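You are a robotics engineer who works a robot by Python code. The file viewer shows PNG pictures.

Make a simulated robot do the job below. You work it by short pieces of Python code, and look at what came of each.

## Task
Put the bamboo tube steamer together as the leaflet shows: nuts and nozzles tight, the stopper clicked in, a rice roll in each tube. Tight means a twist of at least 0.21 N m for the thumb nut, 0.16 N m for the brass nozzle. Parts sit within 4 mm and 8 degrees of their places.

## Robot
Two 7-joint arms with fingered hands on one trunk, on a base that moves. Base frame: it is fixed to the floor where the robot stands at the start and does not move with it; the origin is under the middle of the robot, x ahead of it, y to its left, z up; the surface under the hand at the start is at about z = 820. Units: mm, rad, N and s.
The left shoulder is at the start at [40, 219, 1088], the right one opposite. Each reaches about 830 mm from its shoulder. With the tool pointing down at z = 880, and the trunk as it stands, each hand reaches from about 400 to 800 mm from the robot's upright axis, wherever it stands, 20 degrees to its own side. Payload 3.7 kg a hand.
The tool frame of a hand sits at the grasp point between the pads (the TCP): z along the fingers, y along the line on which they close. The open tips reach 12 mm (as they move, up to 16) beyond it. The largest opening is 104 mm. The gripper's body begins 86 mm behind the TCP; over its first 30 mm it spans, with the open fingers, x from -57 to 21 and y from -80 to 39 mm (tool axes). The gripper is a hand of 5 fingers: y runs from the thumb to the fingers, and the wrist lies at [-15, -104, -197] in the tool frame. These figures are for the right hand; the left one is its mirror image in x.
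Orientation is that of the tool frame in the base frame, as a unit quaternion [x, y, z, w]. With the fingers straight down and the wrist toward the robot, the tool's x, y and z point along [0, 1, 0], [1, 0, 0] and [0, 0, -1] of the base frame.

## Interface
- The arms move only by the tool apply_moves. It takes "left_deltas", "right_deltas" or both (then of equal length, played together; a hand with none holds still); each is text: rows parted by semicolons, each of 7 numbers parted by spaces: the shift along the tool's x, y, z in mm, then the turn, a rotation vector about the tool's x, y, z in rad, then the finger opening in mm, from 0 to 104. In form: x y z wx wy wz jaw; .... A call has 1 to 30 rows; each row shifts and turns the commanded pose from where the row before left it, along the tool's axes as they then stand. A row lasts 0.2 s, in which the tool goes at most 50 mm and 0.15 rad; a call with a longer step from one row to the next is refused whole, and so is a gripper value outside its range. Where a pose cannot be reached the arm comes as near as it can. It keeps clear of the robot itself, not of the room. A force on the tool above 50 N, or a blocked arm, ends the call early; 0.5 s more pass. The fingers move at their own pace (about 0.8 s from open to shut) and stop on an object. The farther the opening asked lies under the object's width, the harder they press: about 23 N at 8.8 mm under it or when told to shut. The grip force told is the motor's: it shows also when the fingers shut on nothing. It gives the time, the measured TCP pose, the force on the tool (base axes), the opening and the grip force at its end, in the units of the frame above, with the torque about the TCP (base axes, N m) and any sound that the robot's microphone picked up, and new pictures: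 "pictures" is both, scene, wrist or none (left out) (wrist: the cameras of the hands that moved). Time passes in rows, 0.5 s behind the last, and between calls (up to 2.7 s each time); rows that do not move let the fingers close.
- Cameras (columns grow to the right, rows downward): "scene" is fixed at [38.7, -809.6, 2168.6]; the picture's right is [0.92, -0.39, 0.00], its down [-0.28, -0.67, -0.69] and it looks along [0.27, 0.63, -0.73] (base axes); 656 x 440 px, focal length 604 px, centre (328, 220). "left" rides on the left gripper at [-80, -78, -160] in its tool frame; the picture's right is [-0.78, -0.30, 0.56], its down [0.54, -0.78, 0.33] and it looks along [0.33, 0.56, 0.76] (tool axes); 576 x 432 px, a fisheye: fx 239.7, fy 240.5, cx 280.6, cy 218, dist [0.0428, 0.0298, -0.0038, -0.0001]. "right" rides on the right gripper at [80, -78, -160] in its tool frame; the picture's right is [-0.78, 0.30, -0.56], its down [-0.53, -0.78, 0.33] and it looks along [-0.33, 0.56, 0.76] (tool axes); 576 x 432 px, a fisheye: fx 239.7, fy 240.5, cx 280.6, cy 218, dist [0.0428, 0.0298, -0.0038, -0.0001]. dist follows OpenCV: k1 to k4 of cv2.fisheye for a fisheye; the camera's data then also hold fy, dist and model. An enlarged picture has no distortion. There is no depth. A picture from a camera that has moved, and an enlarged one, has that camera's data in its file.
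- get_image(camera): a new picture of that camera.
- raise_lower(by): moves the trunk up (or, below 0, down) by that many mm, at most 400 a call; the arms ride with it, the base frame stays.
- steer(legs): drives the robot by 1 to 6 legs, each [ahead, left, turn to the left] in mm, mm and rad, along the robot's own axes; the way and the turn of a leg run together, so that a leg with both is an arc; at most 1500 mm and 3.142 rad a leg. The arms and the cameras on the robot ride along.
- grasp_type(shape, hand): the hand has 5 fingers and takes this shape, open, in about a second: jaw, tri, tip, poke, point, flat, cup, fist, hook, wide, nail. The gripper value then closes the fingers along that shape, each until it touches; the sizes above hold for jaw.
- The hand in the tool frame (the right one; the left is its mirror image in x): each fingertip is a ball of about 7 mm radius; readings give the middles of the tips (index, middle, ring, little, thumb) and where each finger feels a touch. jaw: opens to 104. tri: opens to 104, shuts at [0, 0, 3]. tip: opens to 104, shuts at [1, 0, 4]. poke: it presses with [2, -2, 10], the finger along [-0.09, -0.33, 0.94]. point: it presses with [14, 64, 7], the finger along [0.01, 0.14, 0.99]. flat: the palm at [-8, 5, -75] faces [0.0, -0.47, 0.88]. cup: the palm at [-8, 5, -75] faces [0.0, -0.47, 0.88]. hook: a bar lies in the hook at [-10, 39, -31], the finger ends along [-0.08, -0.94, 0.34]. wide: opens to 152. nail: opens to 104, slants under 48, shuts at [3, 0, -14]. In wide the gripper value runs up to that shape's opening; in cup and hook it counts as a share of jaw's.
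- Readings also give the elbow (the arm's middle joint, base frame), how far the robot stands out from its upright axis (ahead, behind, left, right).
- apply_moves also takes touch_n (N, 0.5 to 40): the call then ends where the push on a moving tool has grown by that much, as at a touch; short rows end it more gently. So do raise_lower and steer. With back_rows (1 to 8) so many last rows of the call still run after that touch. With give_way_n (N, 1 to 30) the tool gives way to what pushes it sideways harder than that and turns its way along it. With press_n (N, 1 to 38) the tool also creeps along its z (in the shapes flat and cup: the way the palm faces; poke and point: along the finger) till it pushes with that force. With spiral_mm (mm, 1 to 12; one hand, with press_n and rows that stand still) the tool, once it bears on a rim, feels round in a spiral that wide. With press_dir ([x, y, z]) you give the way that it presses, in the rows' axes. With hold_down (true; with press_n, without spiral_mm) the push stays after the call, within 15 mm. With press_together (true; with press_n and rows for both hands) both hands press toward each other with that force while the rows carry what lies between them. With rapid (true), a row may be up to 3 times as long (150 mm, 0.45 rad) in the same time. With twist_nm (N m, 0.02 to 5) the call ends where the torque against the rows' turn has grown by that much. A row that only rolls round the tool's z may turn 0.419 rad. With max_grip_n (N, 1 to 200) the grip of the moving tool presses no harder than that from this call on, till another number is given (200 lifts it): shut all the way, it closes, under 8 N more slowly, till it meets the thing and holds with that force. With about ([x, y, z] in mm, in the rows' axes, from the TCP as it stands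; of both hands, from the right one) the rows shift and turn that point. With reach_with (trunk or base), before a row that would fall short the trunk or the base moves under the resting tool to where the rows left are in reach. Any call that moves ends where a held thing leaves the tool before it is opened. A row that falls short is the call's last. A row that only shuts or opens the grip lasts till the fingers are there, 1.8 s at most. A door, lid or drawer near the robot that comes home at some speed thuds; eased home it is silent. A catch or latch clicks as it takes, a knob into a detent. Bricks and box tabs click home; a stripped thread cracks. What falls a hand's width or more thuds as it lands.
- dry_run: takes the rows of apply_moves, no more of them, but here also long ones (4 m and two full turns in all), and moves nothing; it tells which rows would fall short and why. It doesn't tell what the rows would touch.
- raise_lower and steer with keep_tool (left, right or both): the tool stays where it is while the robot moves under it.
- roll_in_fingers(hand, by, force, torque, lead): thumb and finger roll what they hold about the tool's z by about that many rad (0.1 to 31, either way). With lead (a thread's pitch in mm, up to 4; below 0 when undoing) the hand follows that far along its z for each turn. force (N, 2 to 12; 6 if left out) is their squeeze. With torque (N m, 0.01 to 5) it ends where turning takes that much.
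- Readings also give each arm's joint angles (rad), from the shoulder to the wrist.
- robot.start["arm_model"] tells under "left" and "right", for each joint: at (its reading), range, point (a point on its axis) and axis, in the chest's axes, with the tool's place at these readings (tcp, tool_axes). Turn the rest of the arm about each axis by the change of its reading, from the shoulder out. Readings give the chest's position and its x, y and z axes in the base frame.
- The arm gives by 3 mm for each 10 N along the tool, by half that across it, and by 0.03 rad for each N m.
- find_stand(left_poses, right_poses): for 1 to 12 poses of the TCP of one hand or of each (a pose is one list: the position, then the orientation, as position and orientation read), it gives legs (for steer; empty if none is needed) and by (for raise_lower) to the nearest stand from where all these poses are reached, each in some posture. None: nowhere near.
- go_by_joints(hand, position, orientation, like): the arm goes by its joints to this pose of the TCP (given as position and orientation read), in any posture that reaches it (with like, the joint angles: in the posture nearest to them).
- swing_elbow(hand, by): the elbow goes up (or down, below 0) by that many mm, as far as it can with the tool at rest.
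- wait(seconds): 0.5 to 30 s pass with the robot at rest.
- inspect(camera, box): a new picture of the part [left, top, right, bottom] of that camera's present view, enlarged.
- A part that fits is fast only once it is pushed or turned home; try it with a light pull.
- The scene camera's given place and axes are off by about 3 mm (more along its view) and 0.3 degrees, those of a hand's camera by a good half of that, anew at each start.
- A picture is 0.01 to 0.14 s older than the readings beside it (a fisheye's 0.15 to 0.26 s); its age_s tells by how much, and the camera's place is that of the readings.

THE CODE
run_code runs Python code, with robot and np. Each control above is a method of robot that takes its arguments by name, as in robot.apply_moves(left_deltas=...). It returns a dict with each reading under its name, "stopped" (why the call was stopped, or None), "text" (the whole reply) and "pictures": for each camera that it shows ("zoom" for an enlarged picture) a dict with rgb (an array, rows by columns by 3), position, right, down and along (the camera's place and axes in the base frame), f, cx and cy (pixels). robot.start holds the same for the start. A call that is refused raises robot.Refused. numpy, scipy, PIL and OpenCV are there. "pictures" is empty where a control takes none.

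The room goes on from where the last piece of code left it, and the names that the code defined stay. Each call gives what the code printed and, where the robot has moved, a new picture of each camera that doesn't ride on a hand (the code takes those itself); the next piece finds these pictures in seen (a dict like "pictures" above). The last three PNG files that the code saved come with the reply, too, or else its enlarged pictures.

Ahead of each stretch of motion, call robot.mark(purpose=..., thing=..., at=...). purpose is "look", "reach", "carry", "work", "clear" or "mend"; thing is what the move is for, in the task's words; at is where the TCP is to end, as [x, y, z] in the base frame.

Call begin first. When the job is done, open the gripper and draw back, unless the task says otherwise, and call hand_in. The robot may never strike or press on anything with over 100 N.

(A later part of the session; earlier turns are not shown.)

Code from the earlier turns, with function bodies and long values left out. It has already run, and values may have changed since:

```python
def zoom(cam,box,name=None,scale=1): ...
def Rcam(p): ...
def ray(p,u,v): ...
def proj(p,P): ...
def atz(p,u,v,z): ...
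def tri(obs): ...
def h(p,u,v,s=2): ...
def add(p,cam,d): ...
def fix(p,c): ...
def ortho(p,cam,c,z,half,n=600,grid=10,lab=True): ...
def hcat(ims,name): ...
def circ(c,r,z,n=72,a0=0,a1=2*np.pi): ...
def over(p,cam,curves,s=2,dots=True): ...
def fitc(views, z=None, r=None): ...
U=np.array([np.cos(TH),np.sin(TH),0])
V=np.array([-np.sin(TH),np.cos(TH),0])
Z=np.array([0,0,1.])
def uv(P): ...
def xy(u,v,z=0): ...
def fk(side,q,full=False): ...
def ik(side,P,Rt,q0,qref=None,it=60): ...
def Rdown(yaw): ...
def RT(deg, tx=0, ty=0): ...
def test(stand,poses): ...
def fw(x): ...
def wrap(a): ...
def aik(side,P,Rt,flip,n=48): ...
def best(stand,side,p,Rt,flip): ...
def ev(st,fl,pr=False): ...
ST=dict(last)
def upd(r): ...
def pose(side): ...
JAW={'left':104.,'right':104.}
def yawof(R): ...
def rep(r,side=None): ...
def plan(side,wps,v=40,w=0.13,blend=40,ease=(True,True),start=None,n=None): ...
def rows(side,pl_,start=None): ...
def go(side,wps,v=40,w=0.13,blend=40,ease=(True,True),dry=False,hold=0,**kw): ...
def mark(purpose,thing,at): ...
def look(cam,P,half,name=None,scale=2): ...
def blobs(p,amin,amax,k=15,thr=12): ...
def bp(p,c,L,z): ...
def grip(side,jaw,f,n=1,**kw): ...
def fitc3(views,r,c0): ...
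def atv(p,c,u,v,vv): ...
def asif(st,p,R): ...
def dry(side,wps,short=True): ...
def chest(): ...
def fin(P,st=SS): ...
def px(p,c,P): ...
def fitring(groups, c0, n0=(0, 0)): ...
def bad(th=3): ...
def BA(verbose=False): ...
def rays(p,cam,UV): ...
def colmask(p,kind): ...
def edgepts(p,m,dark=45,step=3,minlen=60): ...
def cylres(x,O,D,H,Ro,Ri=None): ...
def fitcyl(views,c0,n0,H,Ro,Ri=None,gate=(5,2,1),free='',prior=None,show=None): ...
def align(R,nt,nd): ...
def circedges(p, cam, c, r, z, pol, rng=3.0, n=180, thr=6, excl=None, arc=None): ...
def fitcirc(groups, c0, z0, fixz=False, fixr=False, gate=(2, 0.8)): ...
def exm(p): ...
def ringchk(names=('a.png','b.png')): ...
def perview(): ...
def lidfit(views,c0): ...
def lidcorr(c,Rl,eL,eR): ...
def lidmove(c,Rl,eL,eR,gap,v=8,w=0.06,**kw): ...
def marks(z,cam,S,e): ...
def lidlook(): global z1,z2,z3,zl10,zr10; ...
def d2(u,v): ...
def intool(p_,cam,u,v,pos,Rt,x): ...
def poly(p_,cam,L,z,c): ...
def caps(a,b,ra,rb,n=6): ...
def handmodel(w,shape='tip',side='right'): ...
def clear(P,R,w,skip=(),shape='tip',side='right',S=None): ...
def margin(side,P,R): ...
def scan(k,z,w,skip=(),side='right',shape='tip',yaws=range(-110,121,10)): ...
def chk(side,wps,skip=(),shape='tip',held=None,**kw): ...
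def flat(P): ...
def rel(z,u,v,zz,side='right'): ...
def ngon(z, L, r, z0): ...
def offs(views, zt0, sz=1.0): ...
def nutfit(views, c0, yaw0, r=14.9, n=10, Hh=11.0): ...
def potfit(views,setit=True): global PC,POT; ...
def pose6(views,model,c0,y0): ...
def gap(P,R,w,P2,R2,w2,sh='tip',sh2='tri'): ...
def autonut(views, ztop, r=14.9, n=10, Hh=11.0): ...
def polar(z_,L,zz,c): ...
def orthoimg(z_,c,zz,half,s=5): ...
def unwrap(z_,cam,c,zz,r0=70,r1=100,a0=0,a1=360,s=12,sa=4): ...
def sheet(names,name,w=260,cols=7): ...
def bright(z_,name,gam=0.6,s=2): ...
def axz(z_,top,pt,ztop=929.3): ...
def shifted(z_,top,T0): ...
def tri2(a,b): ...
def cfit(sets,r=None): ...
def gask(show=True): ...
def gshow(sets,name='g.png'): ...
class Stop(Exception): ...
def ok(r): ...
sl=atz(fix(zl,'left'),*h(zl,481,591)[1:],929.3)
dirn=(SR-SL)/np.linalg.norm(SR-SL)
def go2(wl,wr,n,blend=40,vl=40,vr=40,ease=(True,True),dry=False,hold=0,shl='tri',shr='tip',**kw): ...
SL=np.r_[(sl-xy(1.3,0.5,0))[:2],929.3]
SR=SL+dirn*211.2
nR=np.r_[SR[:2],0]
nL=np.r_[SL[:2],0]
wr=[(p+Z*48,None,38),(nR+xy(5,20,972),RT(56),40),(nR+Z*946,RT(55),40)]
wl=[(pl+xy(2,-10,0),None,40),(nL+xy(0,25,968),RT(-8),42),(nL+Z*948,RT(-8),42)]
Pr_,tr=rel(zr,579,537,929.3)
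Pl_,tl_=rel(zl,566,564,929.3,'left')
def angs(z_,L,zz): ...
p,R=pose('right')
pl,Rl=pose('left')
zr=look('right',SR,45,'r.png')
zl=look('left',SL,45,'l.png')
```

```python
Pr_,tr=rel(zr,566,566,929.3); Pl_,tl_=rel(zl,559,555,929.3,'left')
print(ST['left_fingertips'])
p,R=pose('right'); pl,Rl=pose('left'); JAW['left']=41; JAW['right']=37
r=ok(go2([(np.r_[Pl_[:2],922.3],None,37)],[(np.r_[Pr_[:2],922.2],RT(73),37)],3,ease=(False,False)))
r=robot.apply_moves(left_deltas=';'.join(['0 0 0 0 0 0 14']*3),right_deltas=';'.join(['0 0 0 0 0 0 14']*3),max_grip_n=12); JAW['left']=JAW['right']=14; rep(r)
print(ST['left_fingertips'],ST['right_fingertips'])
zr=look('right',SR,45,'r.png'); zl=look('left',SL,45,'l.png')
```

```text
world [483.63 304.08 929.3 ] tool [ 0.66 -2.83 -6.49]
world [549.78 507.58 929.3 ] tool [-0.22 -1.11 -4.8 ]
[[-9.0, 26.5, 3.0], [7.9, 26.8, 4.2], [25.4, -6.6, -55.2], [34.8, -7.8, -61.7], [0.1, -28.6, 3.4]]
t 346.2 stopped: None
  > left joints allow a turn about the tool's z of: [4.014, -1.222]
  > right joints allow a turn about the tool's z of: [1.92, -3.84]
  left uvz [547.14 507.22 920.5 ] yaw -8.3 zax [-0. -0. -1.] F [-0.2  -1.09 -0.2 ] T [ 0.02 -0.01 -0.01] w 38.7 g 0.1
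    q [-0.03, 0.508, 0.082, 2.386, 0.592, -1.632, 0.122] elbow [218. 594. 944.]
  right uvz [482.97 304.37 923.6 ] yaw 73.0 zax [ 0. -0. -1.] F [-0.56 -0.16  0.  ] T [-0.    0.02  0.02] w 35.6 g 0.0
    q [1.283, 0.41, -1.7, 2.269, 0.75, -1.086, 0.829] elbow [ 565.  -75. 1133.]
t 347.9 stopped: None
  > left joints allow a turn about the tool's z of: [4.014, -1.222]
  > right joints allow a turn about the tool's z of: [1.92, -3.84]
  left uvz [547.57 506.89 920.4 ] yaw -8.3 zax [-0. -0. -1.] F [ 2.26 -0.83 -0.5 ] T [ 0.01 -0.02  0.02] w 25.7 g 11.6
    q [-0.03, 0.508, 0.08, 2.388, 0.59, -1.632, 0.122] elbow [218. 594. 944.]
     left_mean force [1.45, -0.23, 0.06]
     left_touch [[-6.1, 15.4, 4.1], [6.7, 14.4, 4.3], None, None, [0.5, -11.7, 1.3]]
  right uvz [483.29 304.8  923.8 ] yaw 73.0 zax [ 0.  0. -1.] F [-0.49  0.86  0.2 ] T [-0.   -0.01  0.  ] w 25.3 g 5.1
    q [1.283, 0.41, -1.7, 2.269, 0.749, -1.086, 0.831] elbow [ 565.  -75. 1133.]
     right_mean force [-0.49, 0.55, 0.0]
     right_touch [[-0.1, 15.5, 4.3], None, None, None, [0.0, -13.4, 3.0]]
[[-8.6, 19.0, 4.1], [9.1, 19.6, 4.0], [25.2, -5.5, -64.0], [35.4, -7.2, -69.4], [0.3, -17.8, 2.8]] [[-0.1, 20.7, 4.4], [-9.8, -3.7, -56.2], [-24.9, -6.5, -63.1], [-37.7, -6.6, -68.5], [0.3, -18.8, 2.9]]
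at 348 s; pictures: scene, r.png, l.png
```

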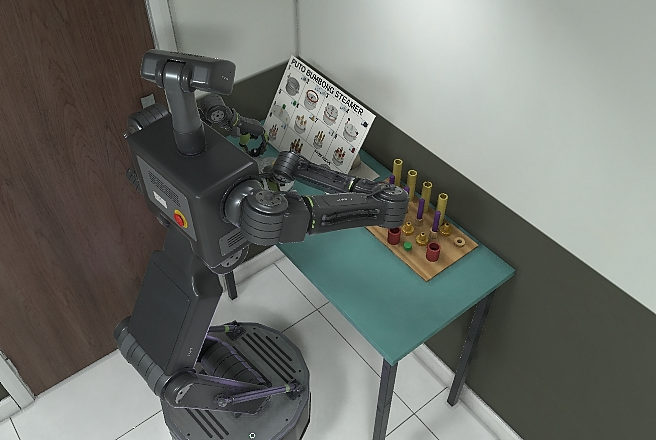

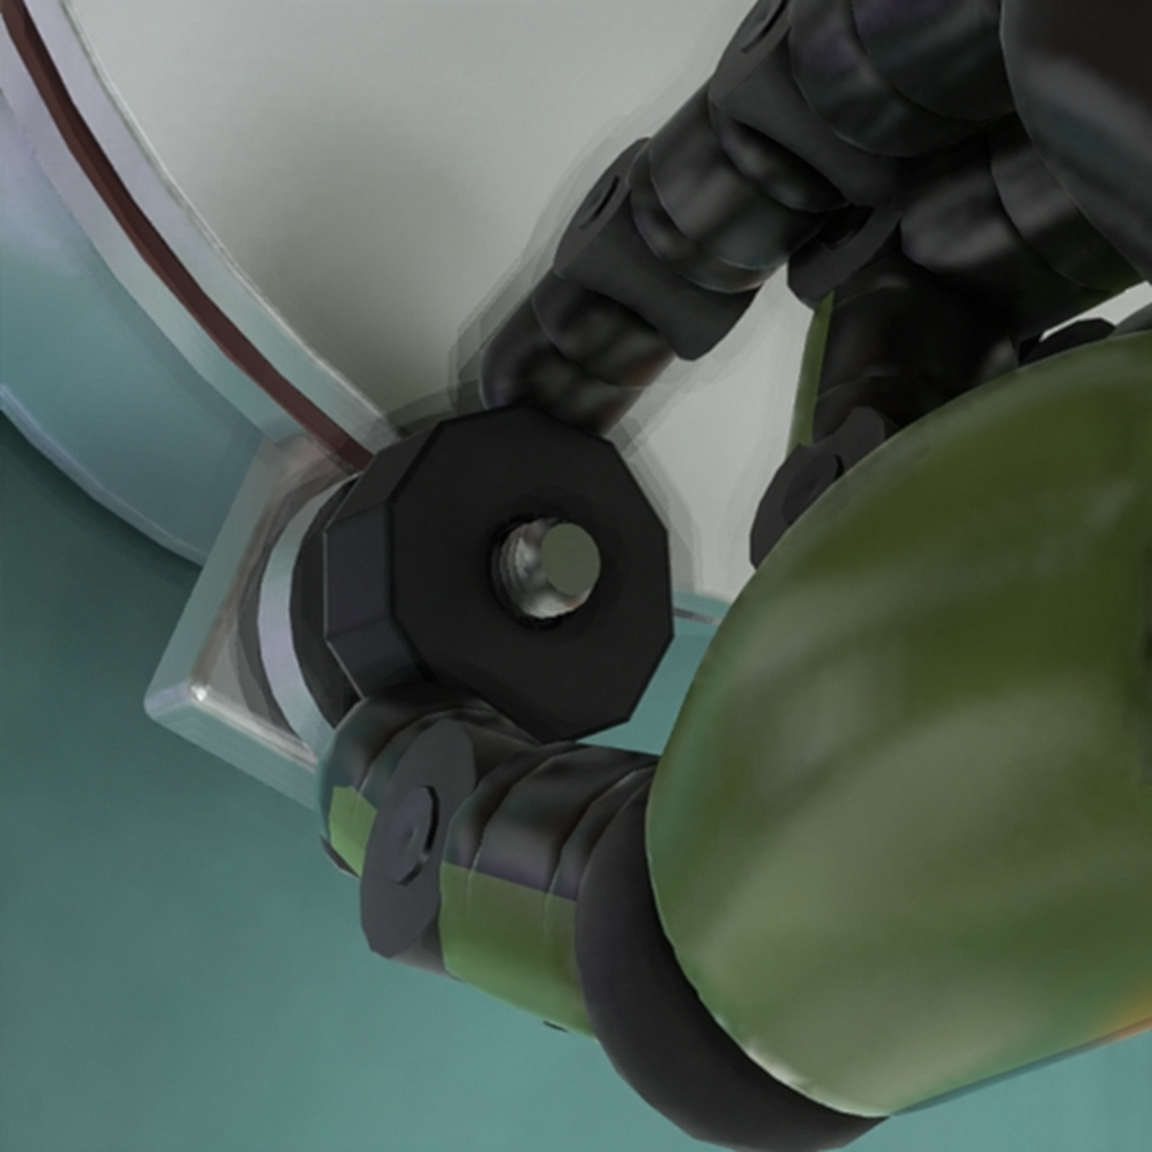

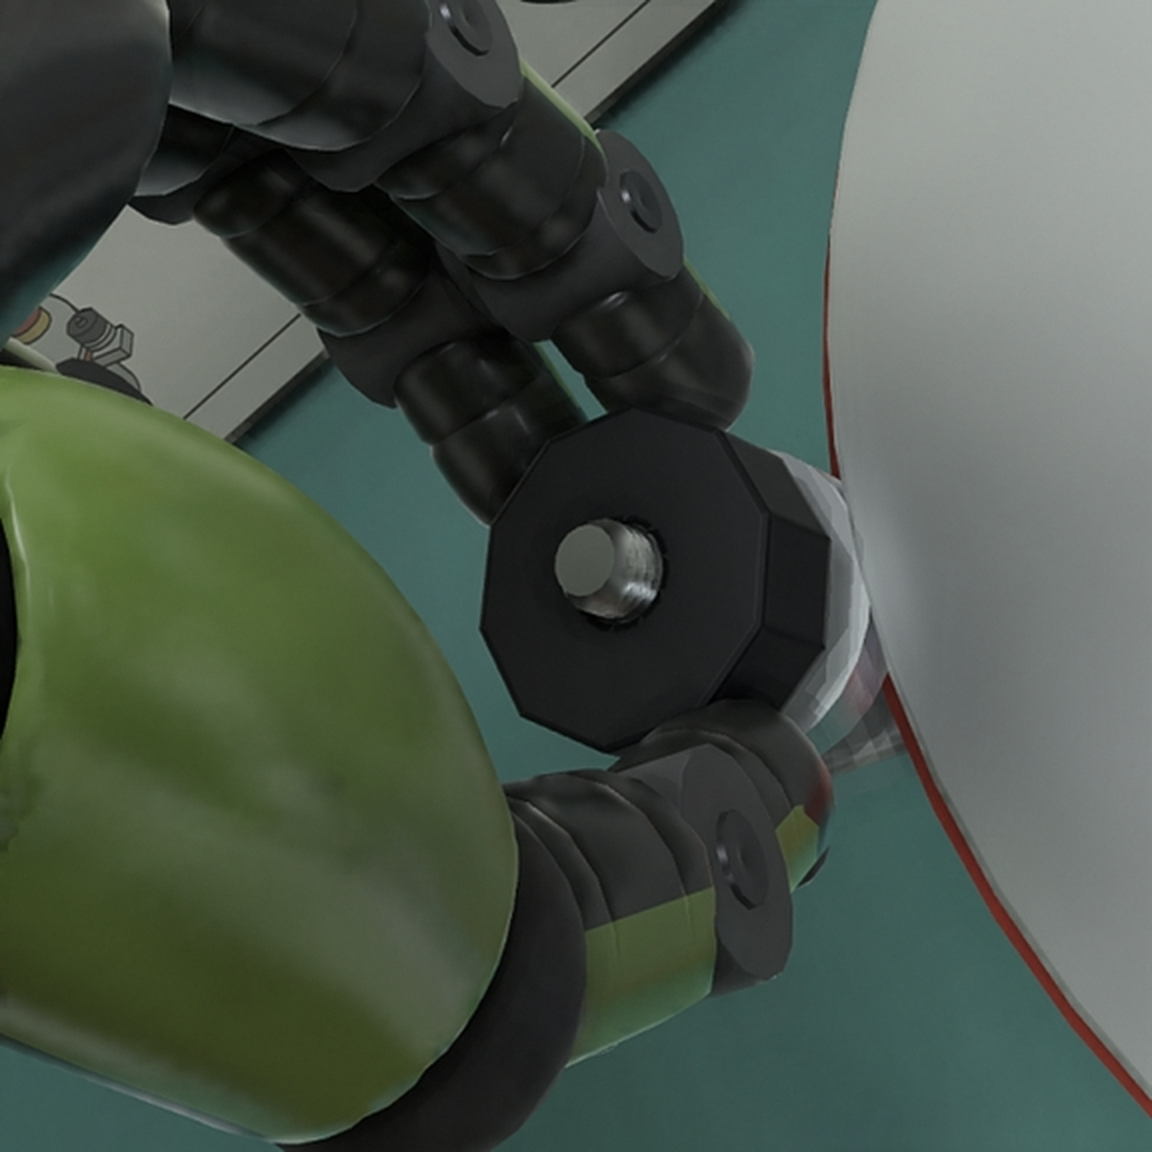

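```python
mark('work','thumb nut',pose('left')[0])
r=robot.apply_moves(left_deltas=';'.join(['0 0 0 0 0 0 12']+['0 0 0 0 0 0.035 12']*20),max_grip_n=18,twist_nm=0.26); JAW['left']=12; rep(r)
print(ST['left_fingertips'])
zr=look('right',SR,45,'r.png'); zl=look('left',SL,45,'l.png')
```

```text
t 352.4 stopped: None
  > left joints allow a turn about the tool's z of: [3.316, -2.094]
  left uvz [547.67 507.28 920.6 ] yaw -47.8 zax [ 0.  0. -1.] F [0.98 2.43 0.6 ] T [ 0.02 -0.05  0.15] w 22.9 g 18.3
    q [0.059, 0.691, 0.086, 2.166, 1.161, -1.56, -0.487] elbow [236. 642. 980.]
     left_touch [[-6.9, 14.8, 3.0], [8.1, 14.7, 4.0], None, None, [1.1, -13.0, 2.1]]
  right uvz [483.24 304.61 923.7 ] yaw 72.9 zax [-0. -0. -1.] F [-1.44 -1.47  0.2 ] T [0.01 0.02 0.02] w 24.5 g 5.4
    q [1.283, 0.412, -1.7, 2.271, 0.75, -1.087, 0.831] elbow [ 565.  -75. 1133.]
     right_touch [[-0.6, 15.8, 4.5], None, None, None, [-0.9, -12.9, 3.7]]
[[-9.5, 17.3, 3.4], [9.0, 19.2, 4.1], [25.2, -4.0, -64.2], [36.6, -5.6, -69.7], [0.3, -17.8, 2.8]]
at 352 s; pictures: scene, r.png, l.png
```

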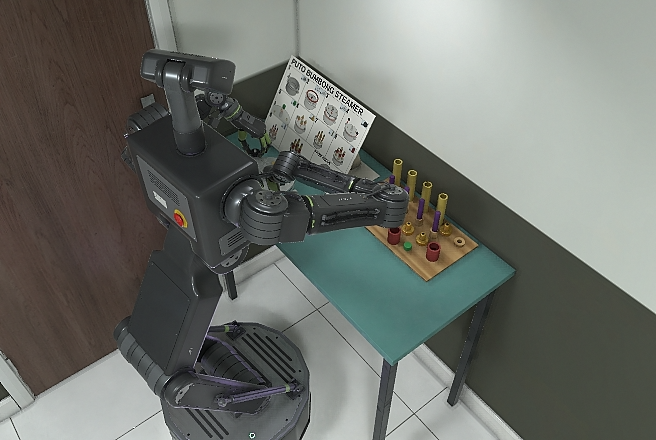

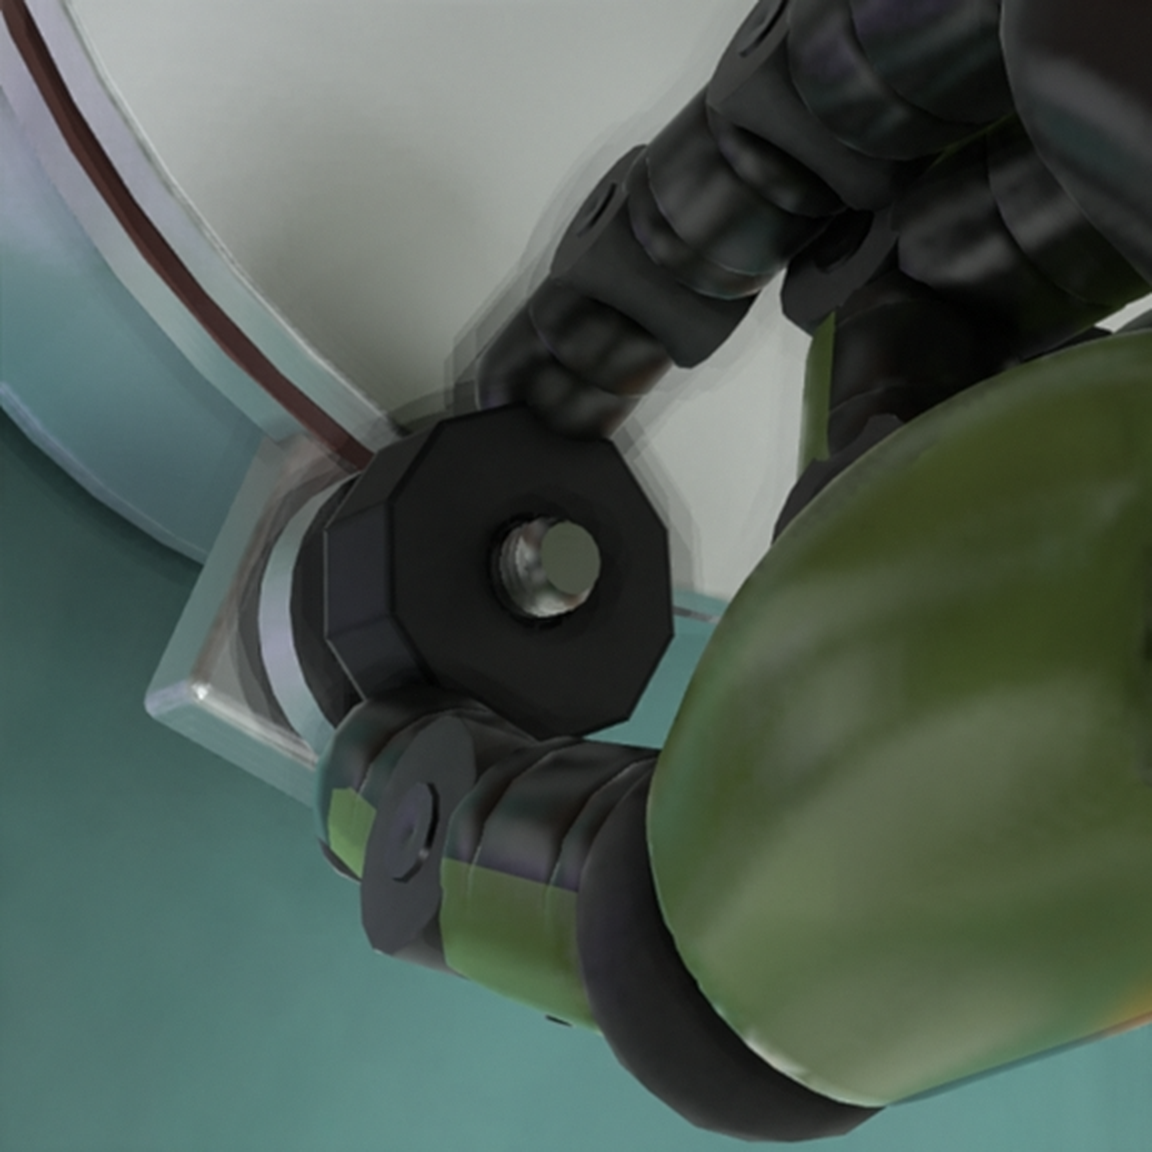

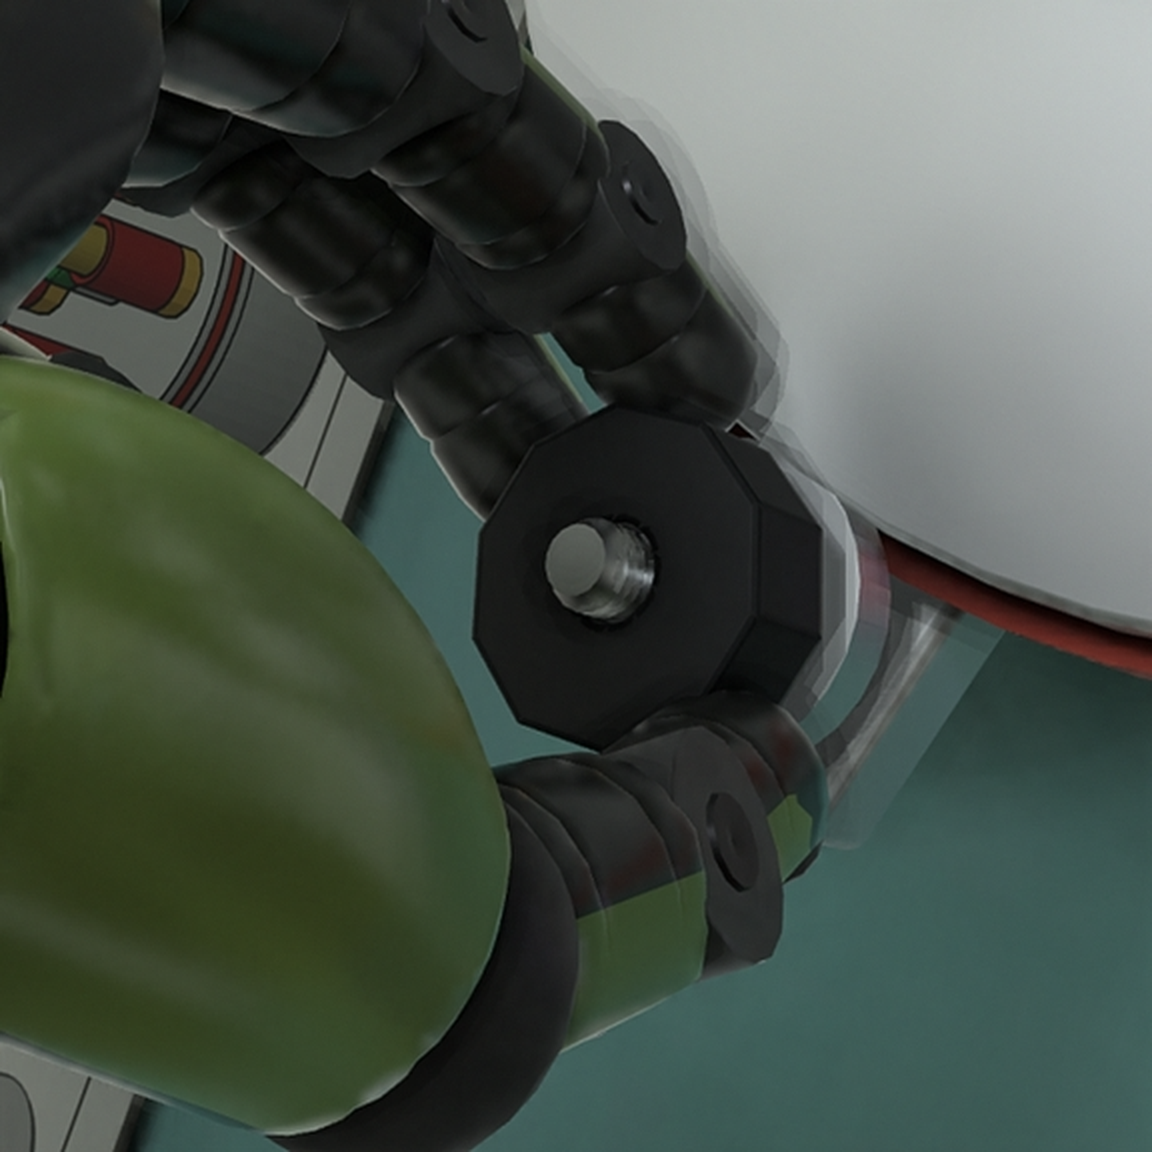

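```python
r=ok(robot.apply_moves(left_deltas='0 0 0 0 0 0 38;0 0 0 0 0 -0.25 38;0 0 0 0 0 -0.3 38;0 0 0 0 0 -0.15 38;0 0 0 0 0 0 12;0 0 0 0 0 0 12',max_grip_n=18)); rep(r,'left')
r=robot.apply_moves(left_deltas=';'.join(['0 0 0 0 0 0.035 12']*20),twist_nm=0.27); JAW['left']=12; rep(r)
print(ST['left_fingertips'])
zl=look('left',SL,45,'l.png')
```

```text
t 355.5 stopped: None
  > left joints allow a turn about the tool's z of: [4.014, -1.222]
  left uvz [548.45 506.33 921.5 ] yaw -8.0 zax [ 0. -0. -1.] F [ 2.68 -1.57  0.1 ] T [ 0.04 -0.05  0.  ] w 20.6 g 18.3
    q [-0.031, 0.522, 0.079, 2.389, 0.599, -1.618, 0.138] elbow [218. 596. 946.]
     left_mean force [2.69, -0.23, 0.25]
     left_touch [[-7.5, 12.9, 4.2], [7.1, 14.1, 4.2], None, None, [1.4, -12.5, 1.5]]
t 362.5 stopped: None
  > left joints allow a turn about the tool's z of: [3.316, -2.094]
  left uvz [547.25 506.87 921.8 ] yaw -47.6 zax [ 0.01 -0.   -1.  ] F [ 0.76 -3.63  0.7 ] T [-0.01 -0.05  0.26] w 20.2 g 18.0
    q [0.049, 0.689, 0.093, 2.169, 1.162, -1.553, -0.487] elbow [233. 641. 978.]
     left_touch [[-5.7, 12.6, 4.0], [7.5, 15.9, 3.7], None, None, [0.6, -13.5, 2.0]]
  right uvz [483.28 304.39 923.6 ] yaw 73.0 zax [ 0.  0. -1.] F [-2.01  0.97  0.2 ] T [ 0.   -0.02  0.  ] w 25.4 g 5.1
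    q [1.283, 0.412, -1.7, 2.267, 0.75, -1.084, 0.829] elbow [ 565.  -75. 1133.]
     right_touch [[-0.1, 16.2, 3.6], None, None, None, [-0.6, -13.4, 2.6]]
[[-9.0, 15.7, 4.4], [9.0, 19.2, 4.1], [24.8, -5.3, -65.1], [36.8, -4.3, -70.1], [-1.4, -18.3, 3.0]]
at 363 s; pictures: scene, l.png
```

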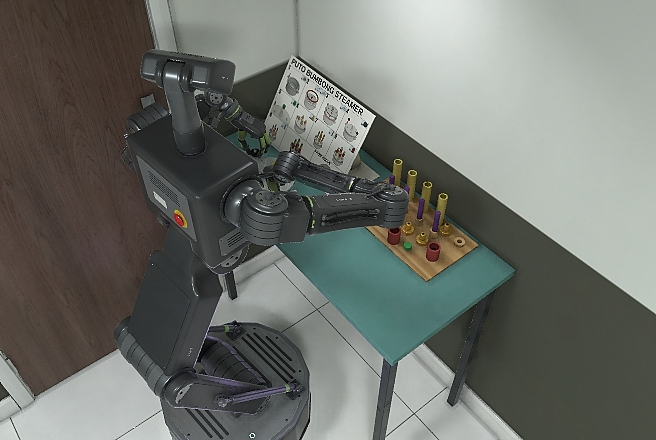

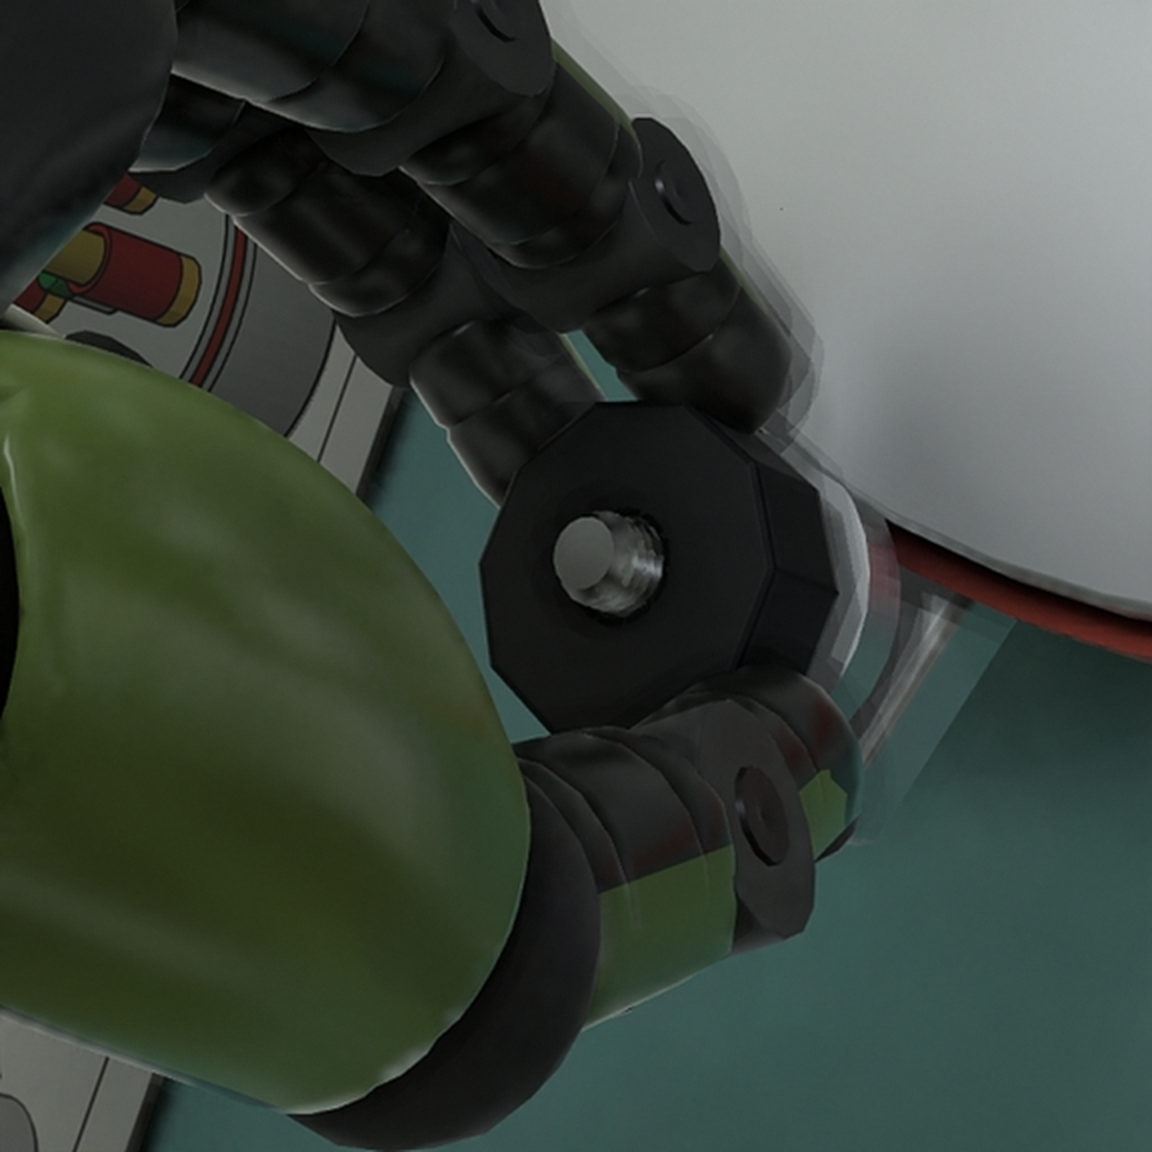

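```python
mark('work','thumb nut',pose('right')[0])
r=ok(robot.apply_moves(right_deltas='0 0 0.8 0 0 0 8;0 0 0 0 0 0 8',max_grip_n=16)); JAW['right']=8; rep(r,'right'); print(ST['right_fingertips'])
if r['right_grasp_force']>12:
    r=robot.apply_moves(right_deltas=';'.join(['0 0 0 0 0 0.04 8']*12),twist_nm=0.27); rep(r); print(ST['right_fingertips'])
zr=look('right',SR,45,'r.png')
```

```text
t 363.1 stopped: None
  > right joints allow a turn about the tool's z of: [1.92, -3.84]
  right uvz [482.94 304.28 923.2 ] yaw 73.0 zax [ 0.  0. -1.] F [-1.17 -0.09  1.7 ] T [-0.01 -0.02  0.01] w 24.3 g 6.9
    q [1.281, 0.412, -1.702, 2.267, 0.749, -1.084, 0.827] elbow [ 565.  -75. 1133.]
     right_touch [[-0.1, 16.4, 3.8], None, None, None, [0.5, -12.1, 3.1]]
[[1.3, 18.1, 4.2], [-8.7, -2.8, -59.4], [-25.1, -4.3, -64.6], [-37.2, -4.9, -69.8], [1.2, -17.8, 3.4]]
at 363 s; pictures: scene, r.png
```

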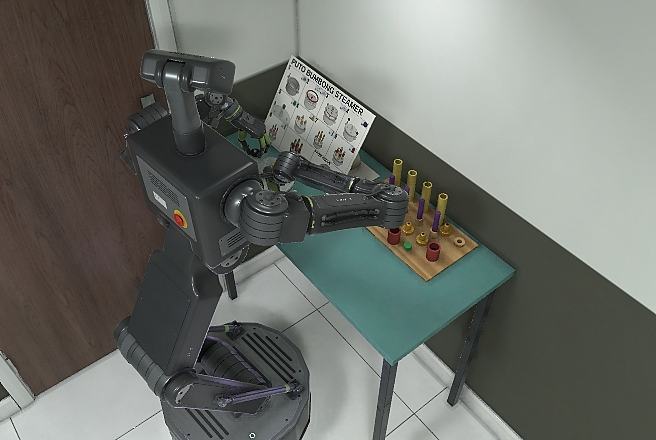

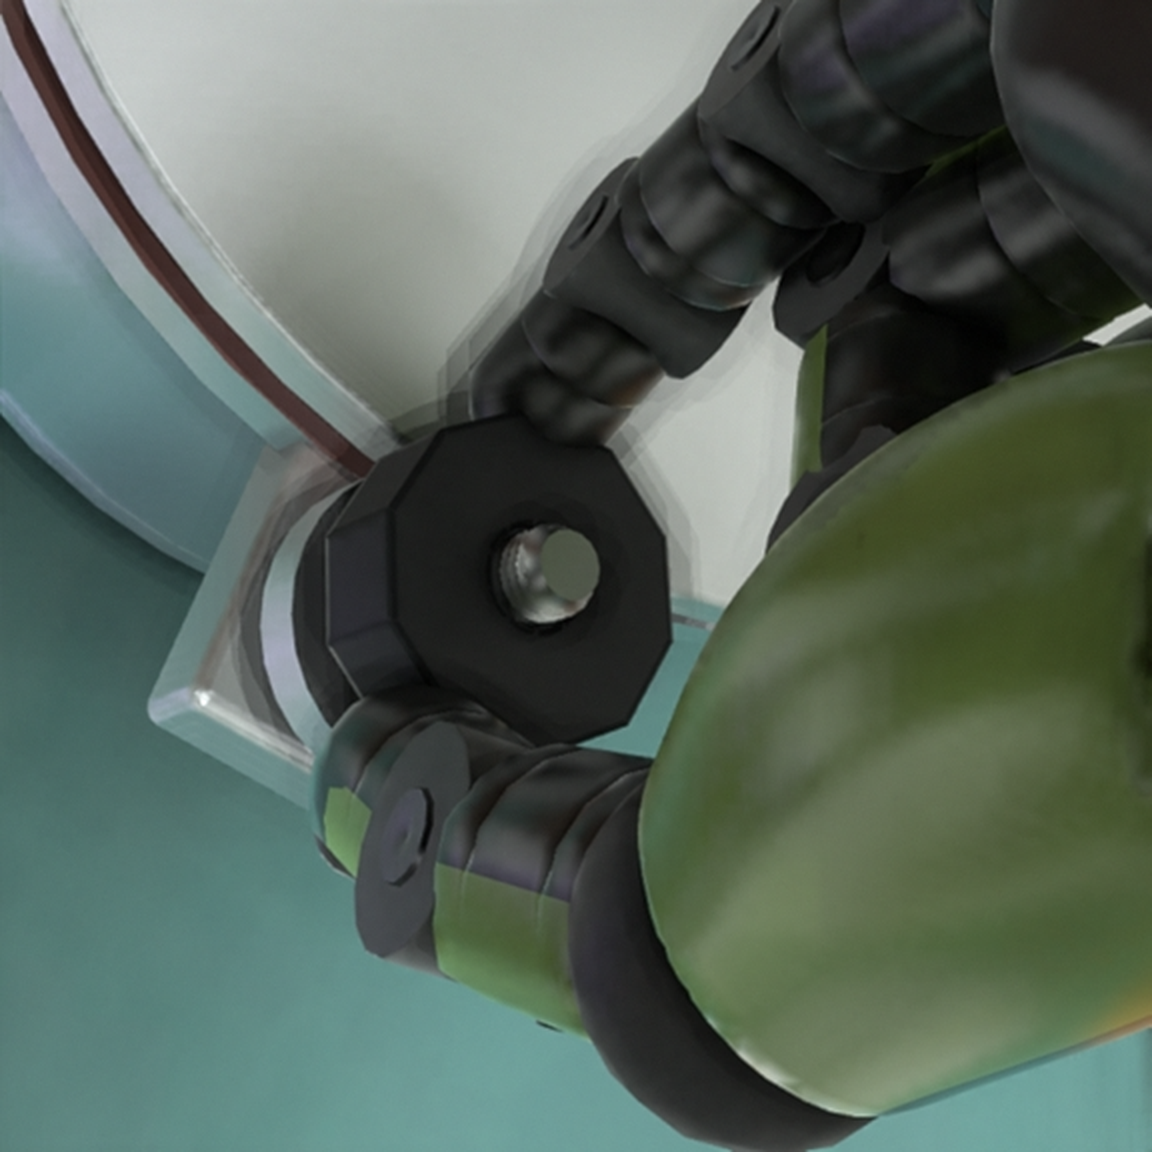

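```python
print(uv(ST['left_wrist_torque']),uv(ST['left_ft_force']))
p,R=pose('right'); c,s=ngon(zr,[(525,415),(613,450),(666,537),(672,643),(627,724),(550,744),(398,622),(392,509),(442,430)],14.9,923.5); print(uv(c),R.T@(c-p),s)
rel(zr,570,564,929.3)
pl,Rl=pose('left'); c,s=ngon(zl,[(597,401),(688,405),(755,462),(776,567),(740,667),(553,733),(490,666),(480,567)],14.9,923.5); print(uv(c),Rl.T@(c-pl),s)
```

```text
[-0.06 -0.02  0.23] [-0.58 -2.85  0.4 ]
[487.19 305.39 920.33] [-3.73  2.31  2.87] 0.2980115722166947
world [484.62 303.97 929.3 ] tool [-1.7   0.19 -6.1 ]
[548.03 507.06 925.28] [ 0.79  0.34 -3.48] 0.16665062198771075
at 363 s; pictures: none, as the robot has not moved
```

```python
r=ok(robot.apply_moves(left_deltas='0 0 0 0 0 0 38;0 0 0.5 0 0 -0.25 38;0 0 0 0 0 -0.3 38;0 0 0 0 0 -0.15 38;0 0 0 0 0 0 12',max_grip_n=18)); rep(r,'left')
r=ok(robot.apply_moves(right_deltas='0 0 0 0 0 0 36;-1.3 0 2.6 0 0 0.05 36;0 0 0 0 0 0 10;0 0 0 0 0 0 10',max_grip_n=16)); JAW['right']=10; rep(r); print(ST['right_fingertips'])
zr=look('right',SR,45,'r.png')
```

```text
t 366.2 stopped: None
  > left joints allow a turn about the tool's z of: [4.014, -1.396]
  left uvz [548.46 505.61 921.9 ] yaw -8.3 zax [ 0.01 -0.   -1.  ] F [ 2.28 -1.87  0.2 ] T [ 0.02 -0.03 -0.04] w 20.4 g 17.8
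    q [-0.037, 0.534, 0.072, 2.389, 0.6, -1.604, 0.143] elbow [217. 602. 946.]
     left_touch [[-6.8, 14.0, 3.9], [8.2, 14.1, 3.7], None, None, [-0.1, -12.2, 3.6]]
t 368.9 stopped: None
  > right joints allow a turn about the tool's z of: [1.92, -3.84]
  left uvz [547.01 503.72 921.1 ] yaw -8.6 zax [ 0. -0. -1.] F [ 0.96 -3.69  0.2 ] T [ 0.   -0.07  0.  ] w 17.0 g 15.2
    q [-0.038, 0.534, 0.072, 2.395, 0.602, -1.606, 0.145] elbow [213. 598. 947.]
     left_mean force [1.65, -3.5, 0.26]
     left_touch [[-7.8, 10.9, 3.1], [8.9, 14.7, 4.1], None, None, [-3.5, -11.6, 1.6]]
  right uvz [484.43 305.53 919.6 ] yaw 70.5 zax [-0. -0. -1.] F [ 1.71  0.57 -0.1 ] T [ 0.01 -0.01 -0.07] w 19.3 g 15.3
    q [1.265, 0.405, -1.696, 2.269, 0.717, -1.117, 0.873] elbow [ 563.  -76. 1128.]
     right_mean force [1.89, 1.16, 0.32]
     right_touch [[1.8, 16.3, 4.1], None, None, None, [1.2, -12.9, 2.2]]
[[0.3, 15.5, 3.5], [-8.5, -3.3, -54.3], [-24.9, -7.3, -61.7], [-35.3, -9.2, -66.8], [0.6, -15.0, 2.3]]
at 369 s; pictures: scene, r.png
```

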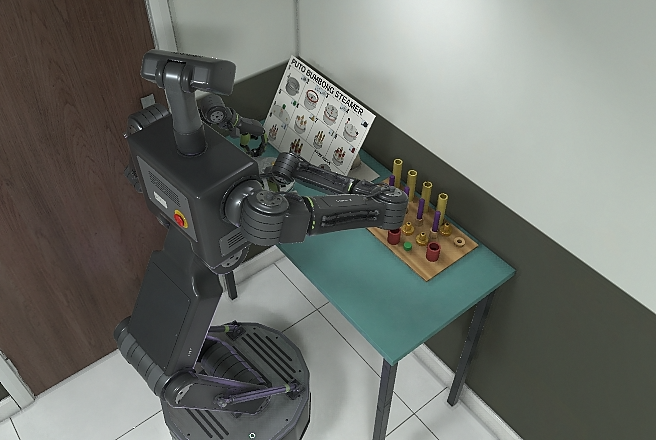

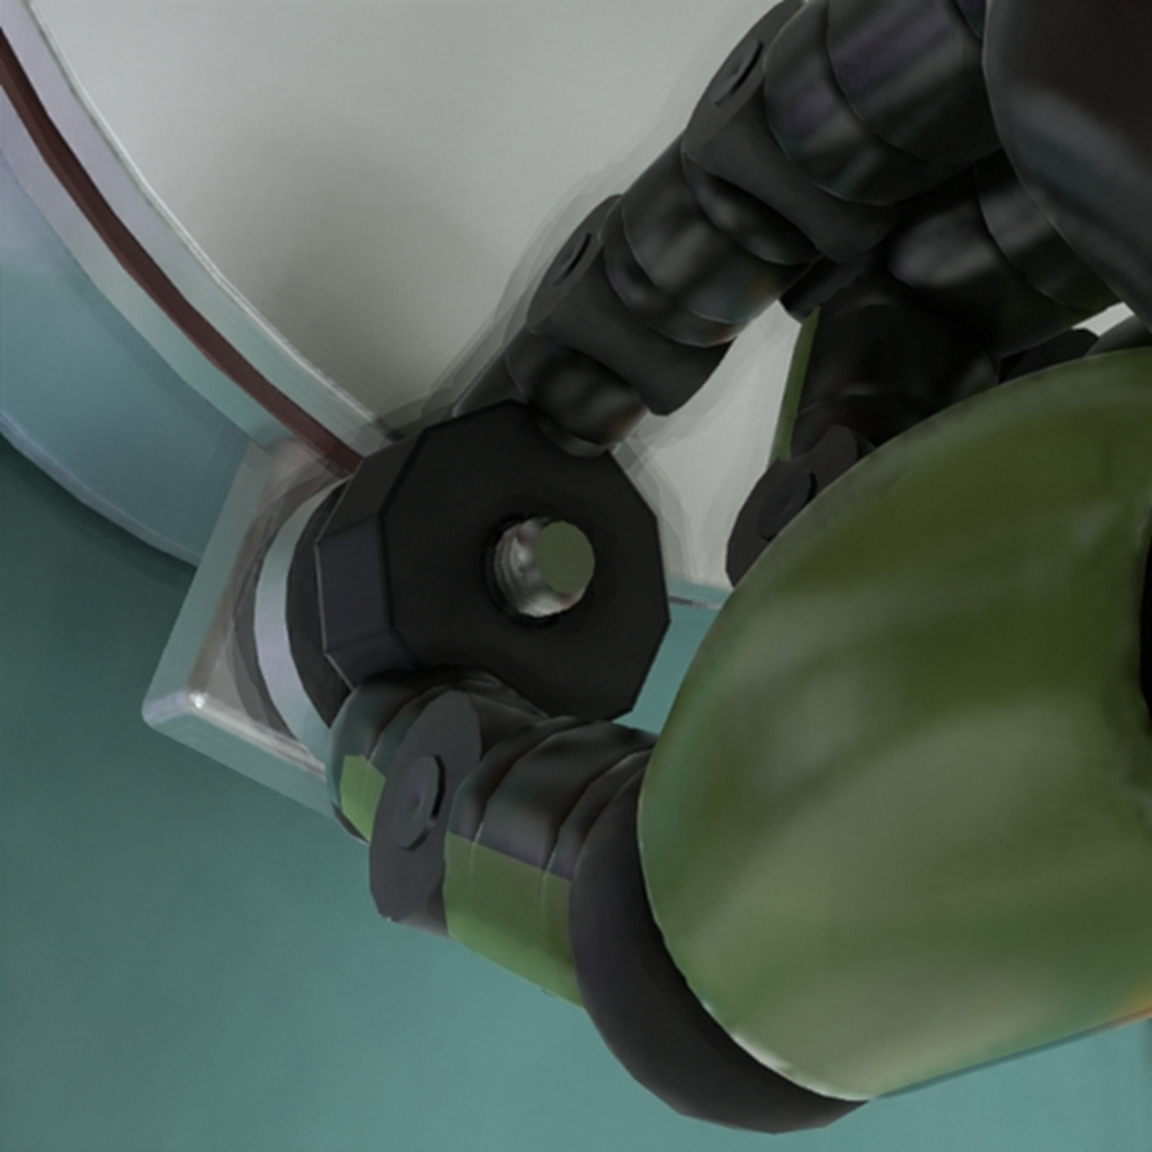

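```python
r=robot.apply_moves(right_deltas=';'.join(['0 0 0 0 0 0.045 10']*12),twist_nm=0.28); rep(r); print(ST['right_fingertips'],ST['left_fingertips'])
zr=look('right',SR,45,'r.png'); zl=look('left',SL,45,'l.png')
```

```text
t 371.8 stopped: None
  > right joints allow a turn about the tool's z of: [1.396, -4.363]
  left uvz [548.57 504.12 921.9 ] yaw -8.2 zax [ 0. -0. -1.] F [ 2.11 -6.29  0.4 ] T [-0.02  0.01 -0.02] w 14.7 g 8.9
    q [-0.035, 0.534, 0.068, 2.391, 0.602, -1.611, 0.148] elbow [216. 600. 947.]
     left_touch [[-7.9, 10.9, 3.3], [9.1, 15.1, 5.0], None, None, [-2.7, -10.7, 2.2]]
  right uvz [484.51 303.95 920.7 ] yaw 39.3 zax [-0.    0.01 -1.  ] F [-1.55  4.16  0.  ] T [ 0.05 -0.    0.07] w 18.3 g 16.0
    q [1.14, 0.255, -1.669, 2.311, 0.476, -1.607, 1.412] elbow [ 558.  -30. 1090.]
     right_touch [[1.4, 16.4, 4.0], None, None, None, [-3.3, -13.3, 2.0]]
[[1.7, 15.7, 4.7], [-9.3, -1.9, -59.6], [-24.0, -5.1, -65.2], [-36.9, -5.7, -70.7], [-3.8, -14.0, 1.5]] [[-9.0, 12.1, 3.3], [8.1, 16.0, 4.8], [25.9, -3.9, -65.3], [36.3, -4.8, -71.1], [-4.4, -13.1, 2.3]]
at 372 s; pictures: scene, r.png, l.png
```

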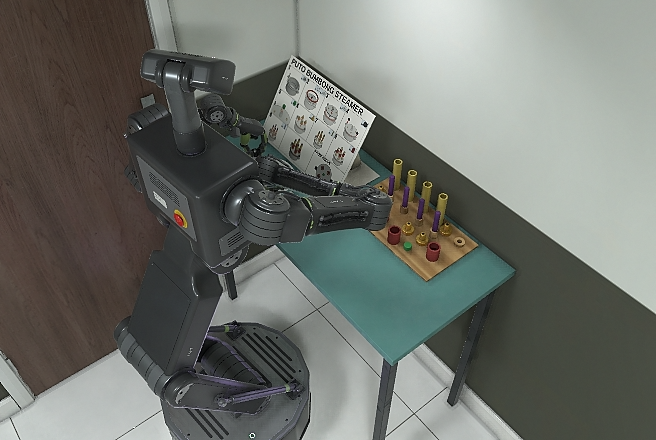

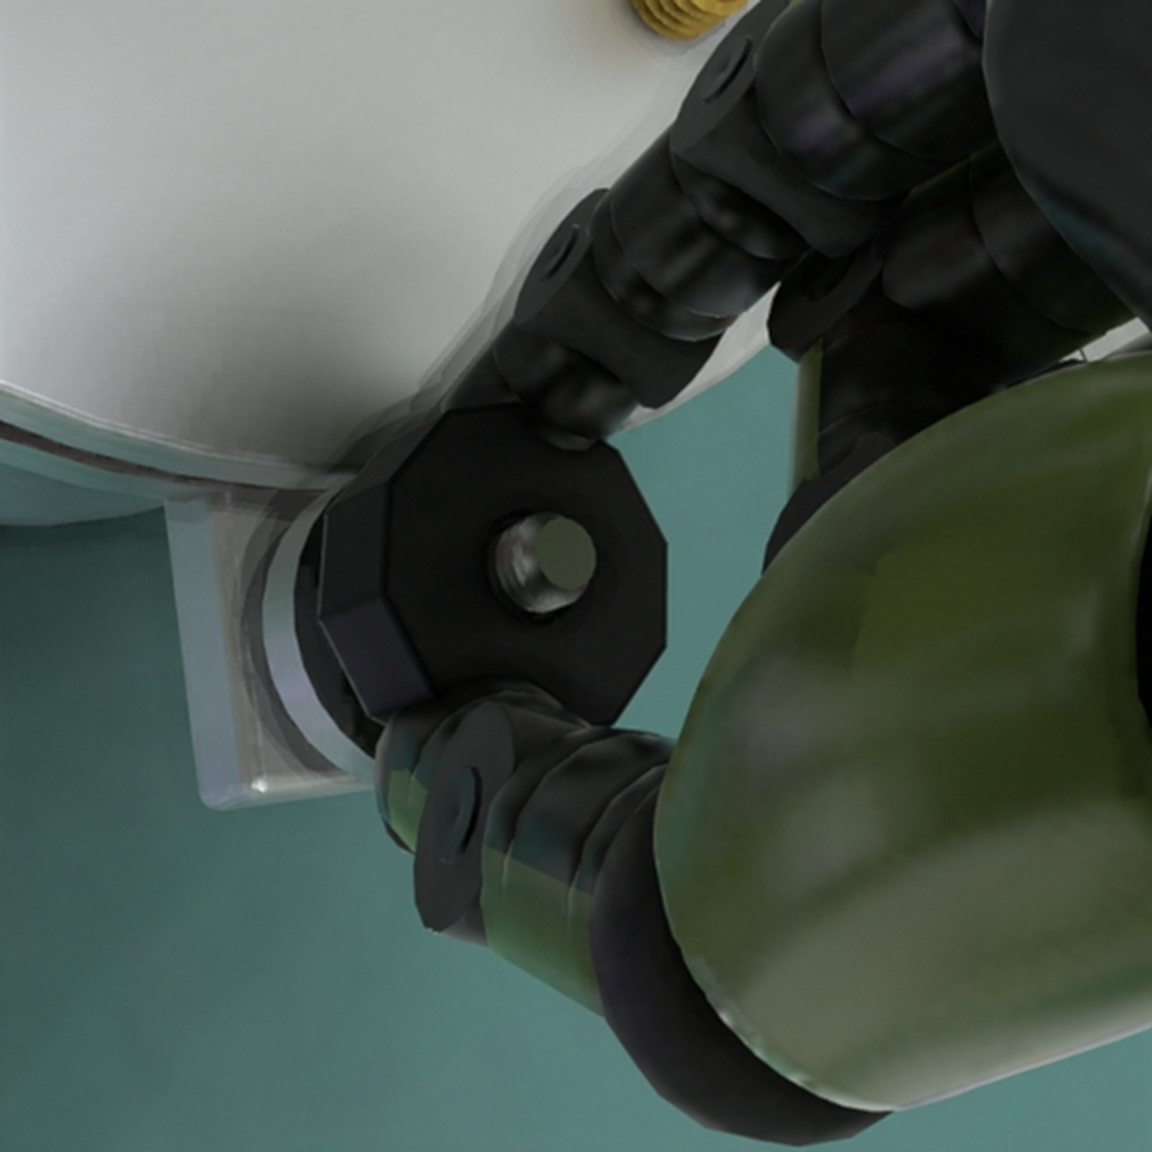

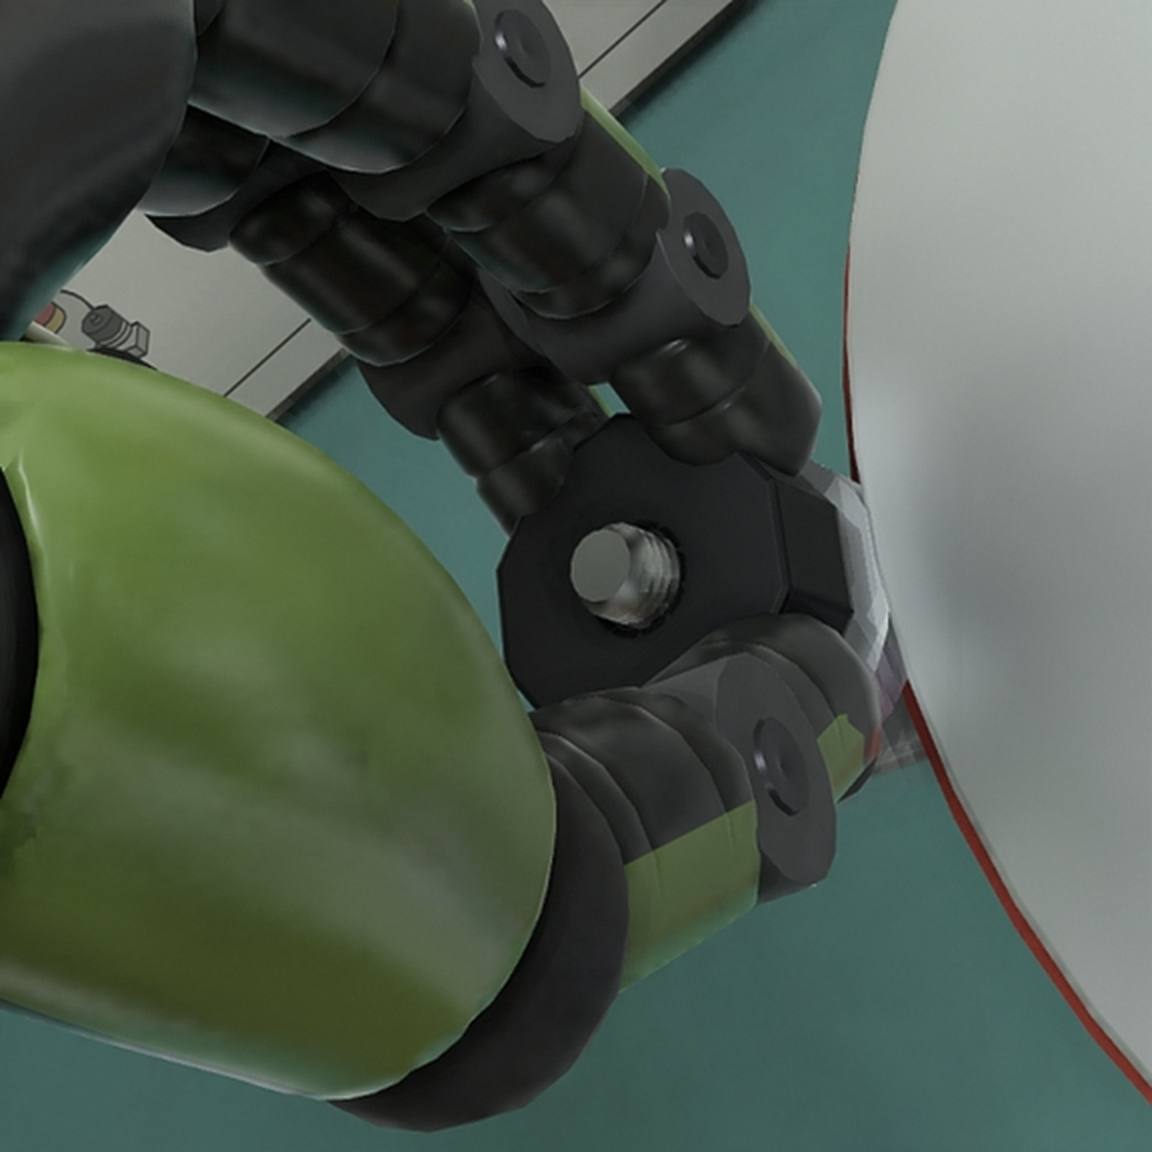

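```python
Pr_,tr=rel(zr,566,552,929.3); Pl_,tl_=rel(zl,601,565,929.3,'left'); print(np.linalg.norm(Pr_-Pl_))
r=ok(robot.apply_moves(right_deltas='0 0 0 0 0 0 38;%.2f %.2f 0 0 0 -0.25 38;0 0 0 0 0 -0.3 38;0 0 0 0 0 -0.15 38'%(tr[0]+0.5,tr[1]),
   left_deltas='0 0 0 0 0 0 38;%.2f %.2f 0.5 0 0 0 38;0 0 0 0 0 0 38;0 0 0 0 0 0 38'%(tl_[0],tl_[1]))); JAW['left']=JAW['right']=38; rep(r)
zr=look('right',SR,45,'r.png'); zl=look('left',SL,45,'l.png')
```

```text
world [484.49 305.68 929.3 ] tool [ 1.41  1.1  -8.59]
world [547.8  505.45 929.3 ] tool [ 1.18 -0.93 -7.41]
209.5620863291272
Traceback (most recent call last):
  File "code144", line 2, in <module>
    r=ok(robot.apply_moves(right_deltas='0 0 0 0 0 0 38;%.2f %.2f 0 0 0 -0.25 38;0 0 0 0 0 -0.3 38;0 0 0 0 0 -0.15 38'%(tr[0]+0.5,tr[1]),
         ~~~~~~~~~~~~~~~~~^^^^^^^^^^^^^^^^^^^^^^^^^^^^^^^^^^^^^^^^^^^^^^^^^^^^^^^^^^^^^^^^^^^^^^^^^^^^^^^^^^^^^^^^^^^^^^^^^^^^^^^^^^^^^^^
Refused: row 2 steps farther than a row can; nothing moved
at 372 s; pictures: scene
```

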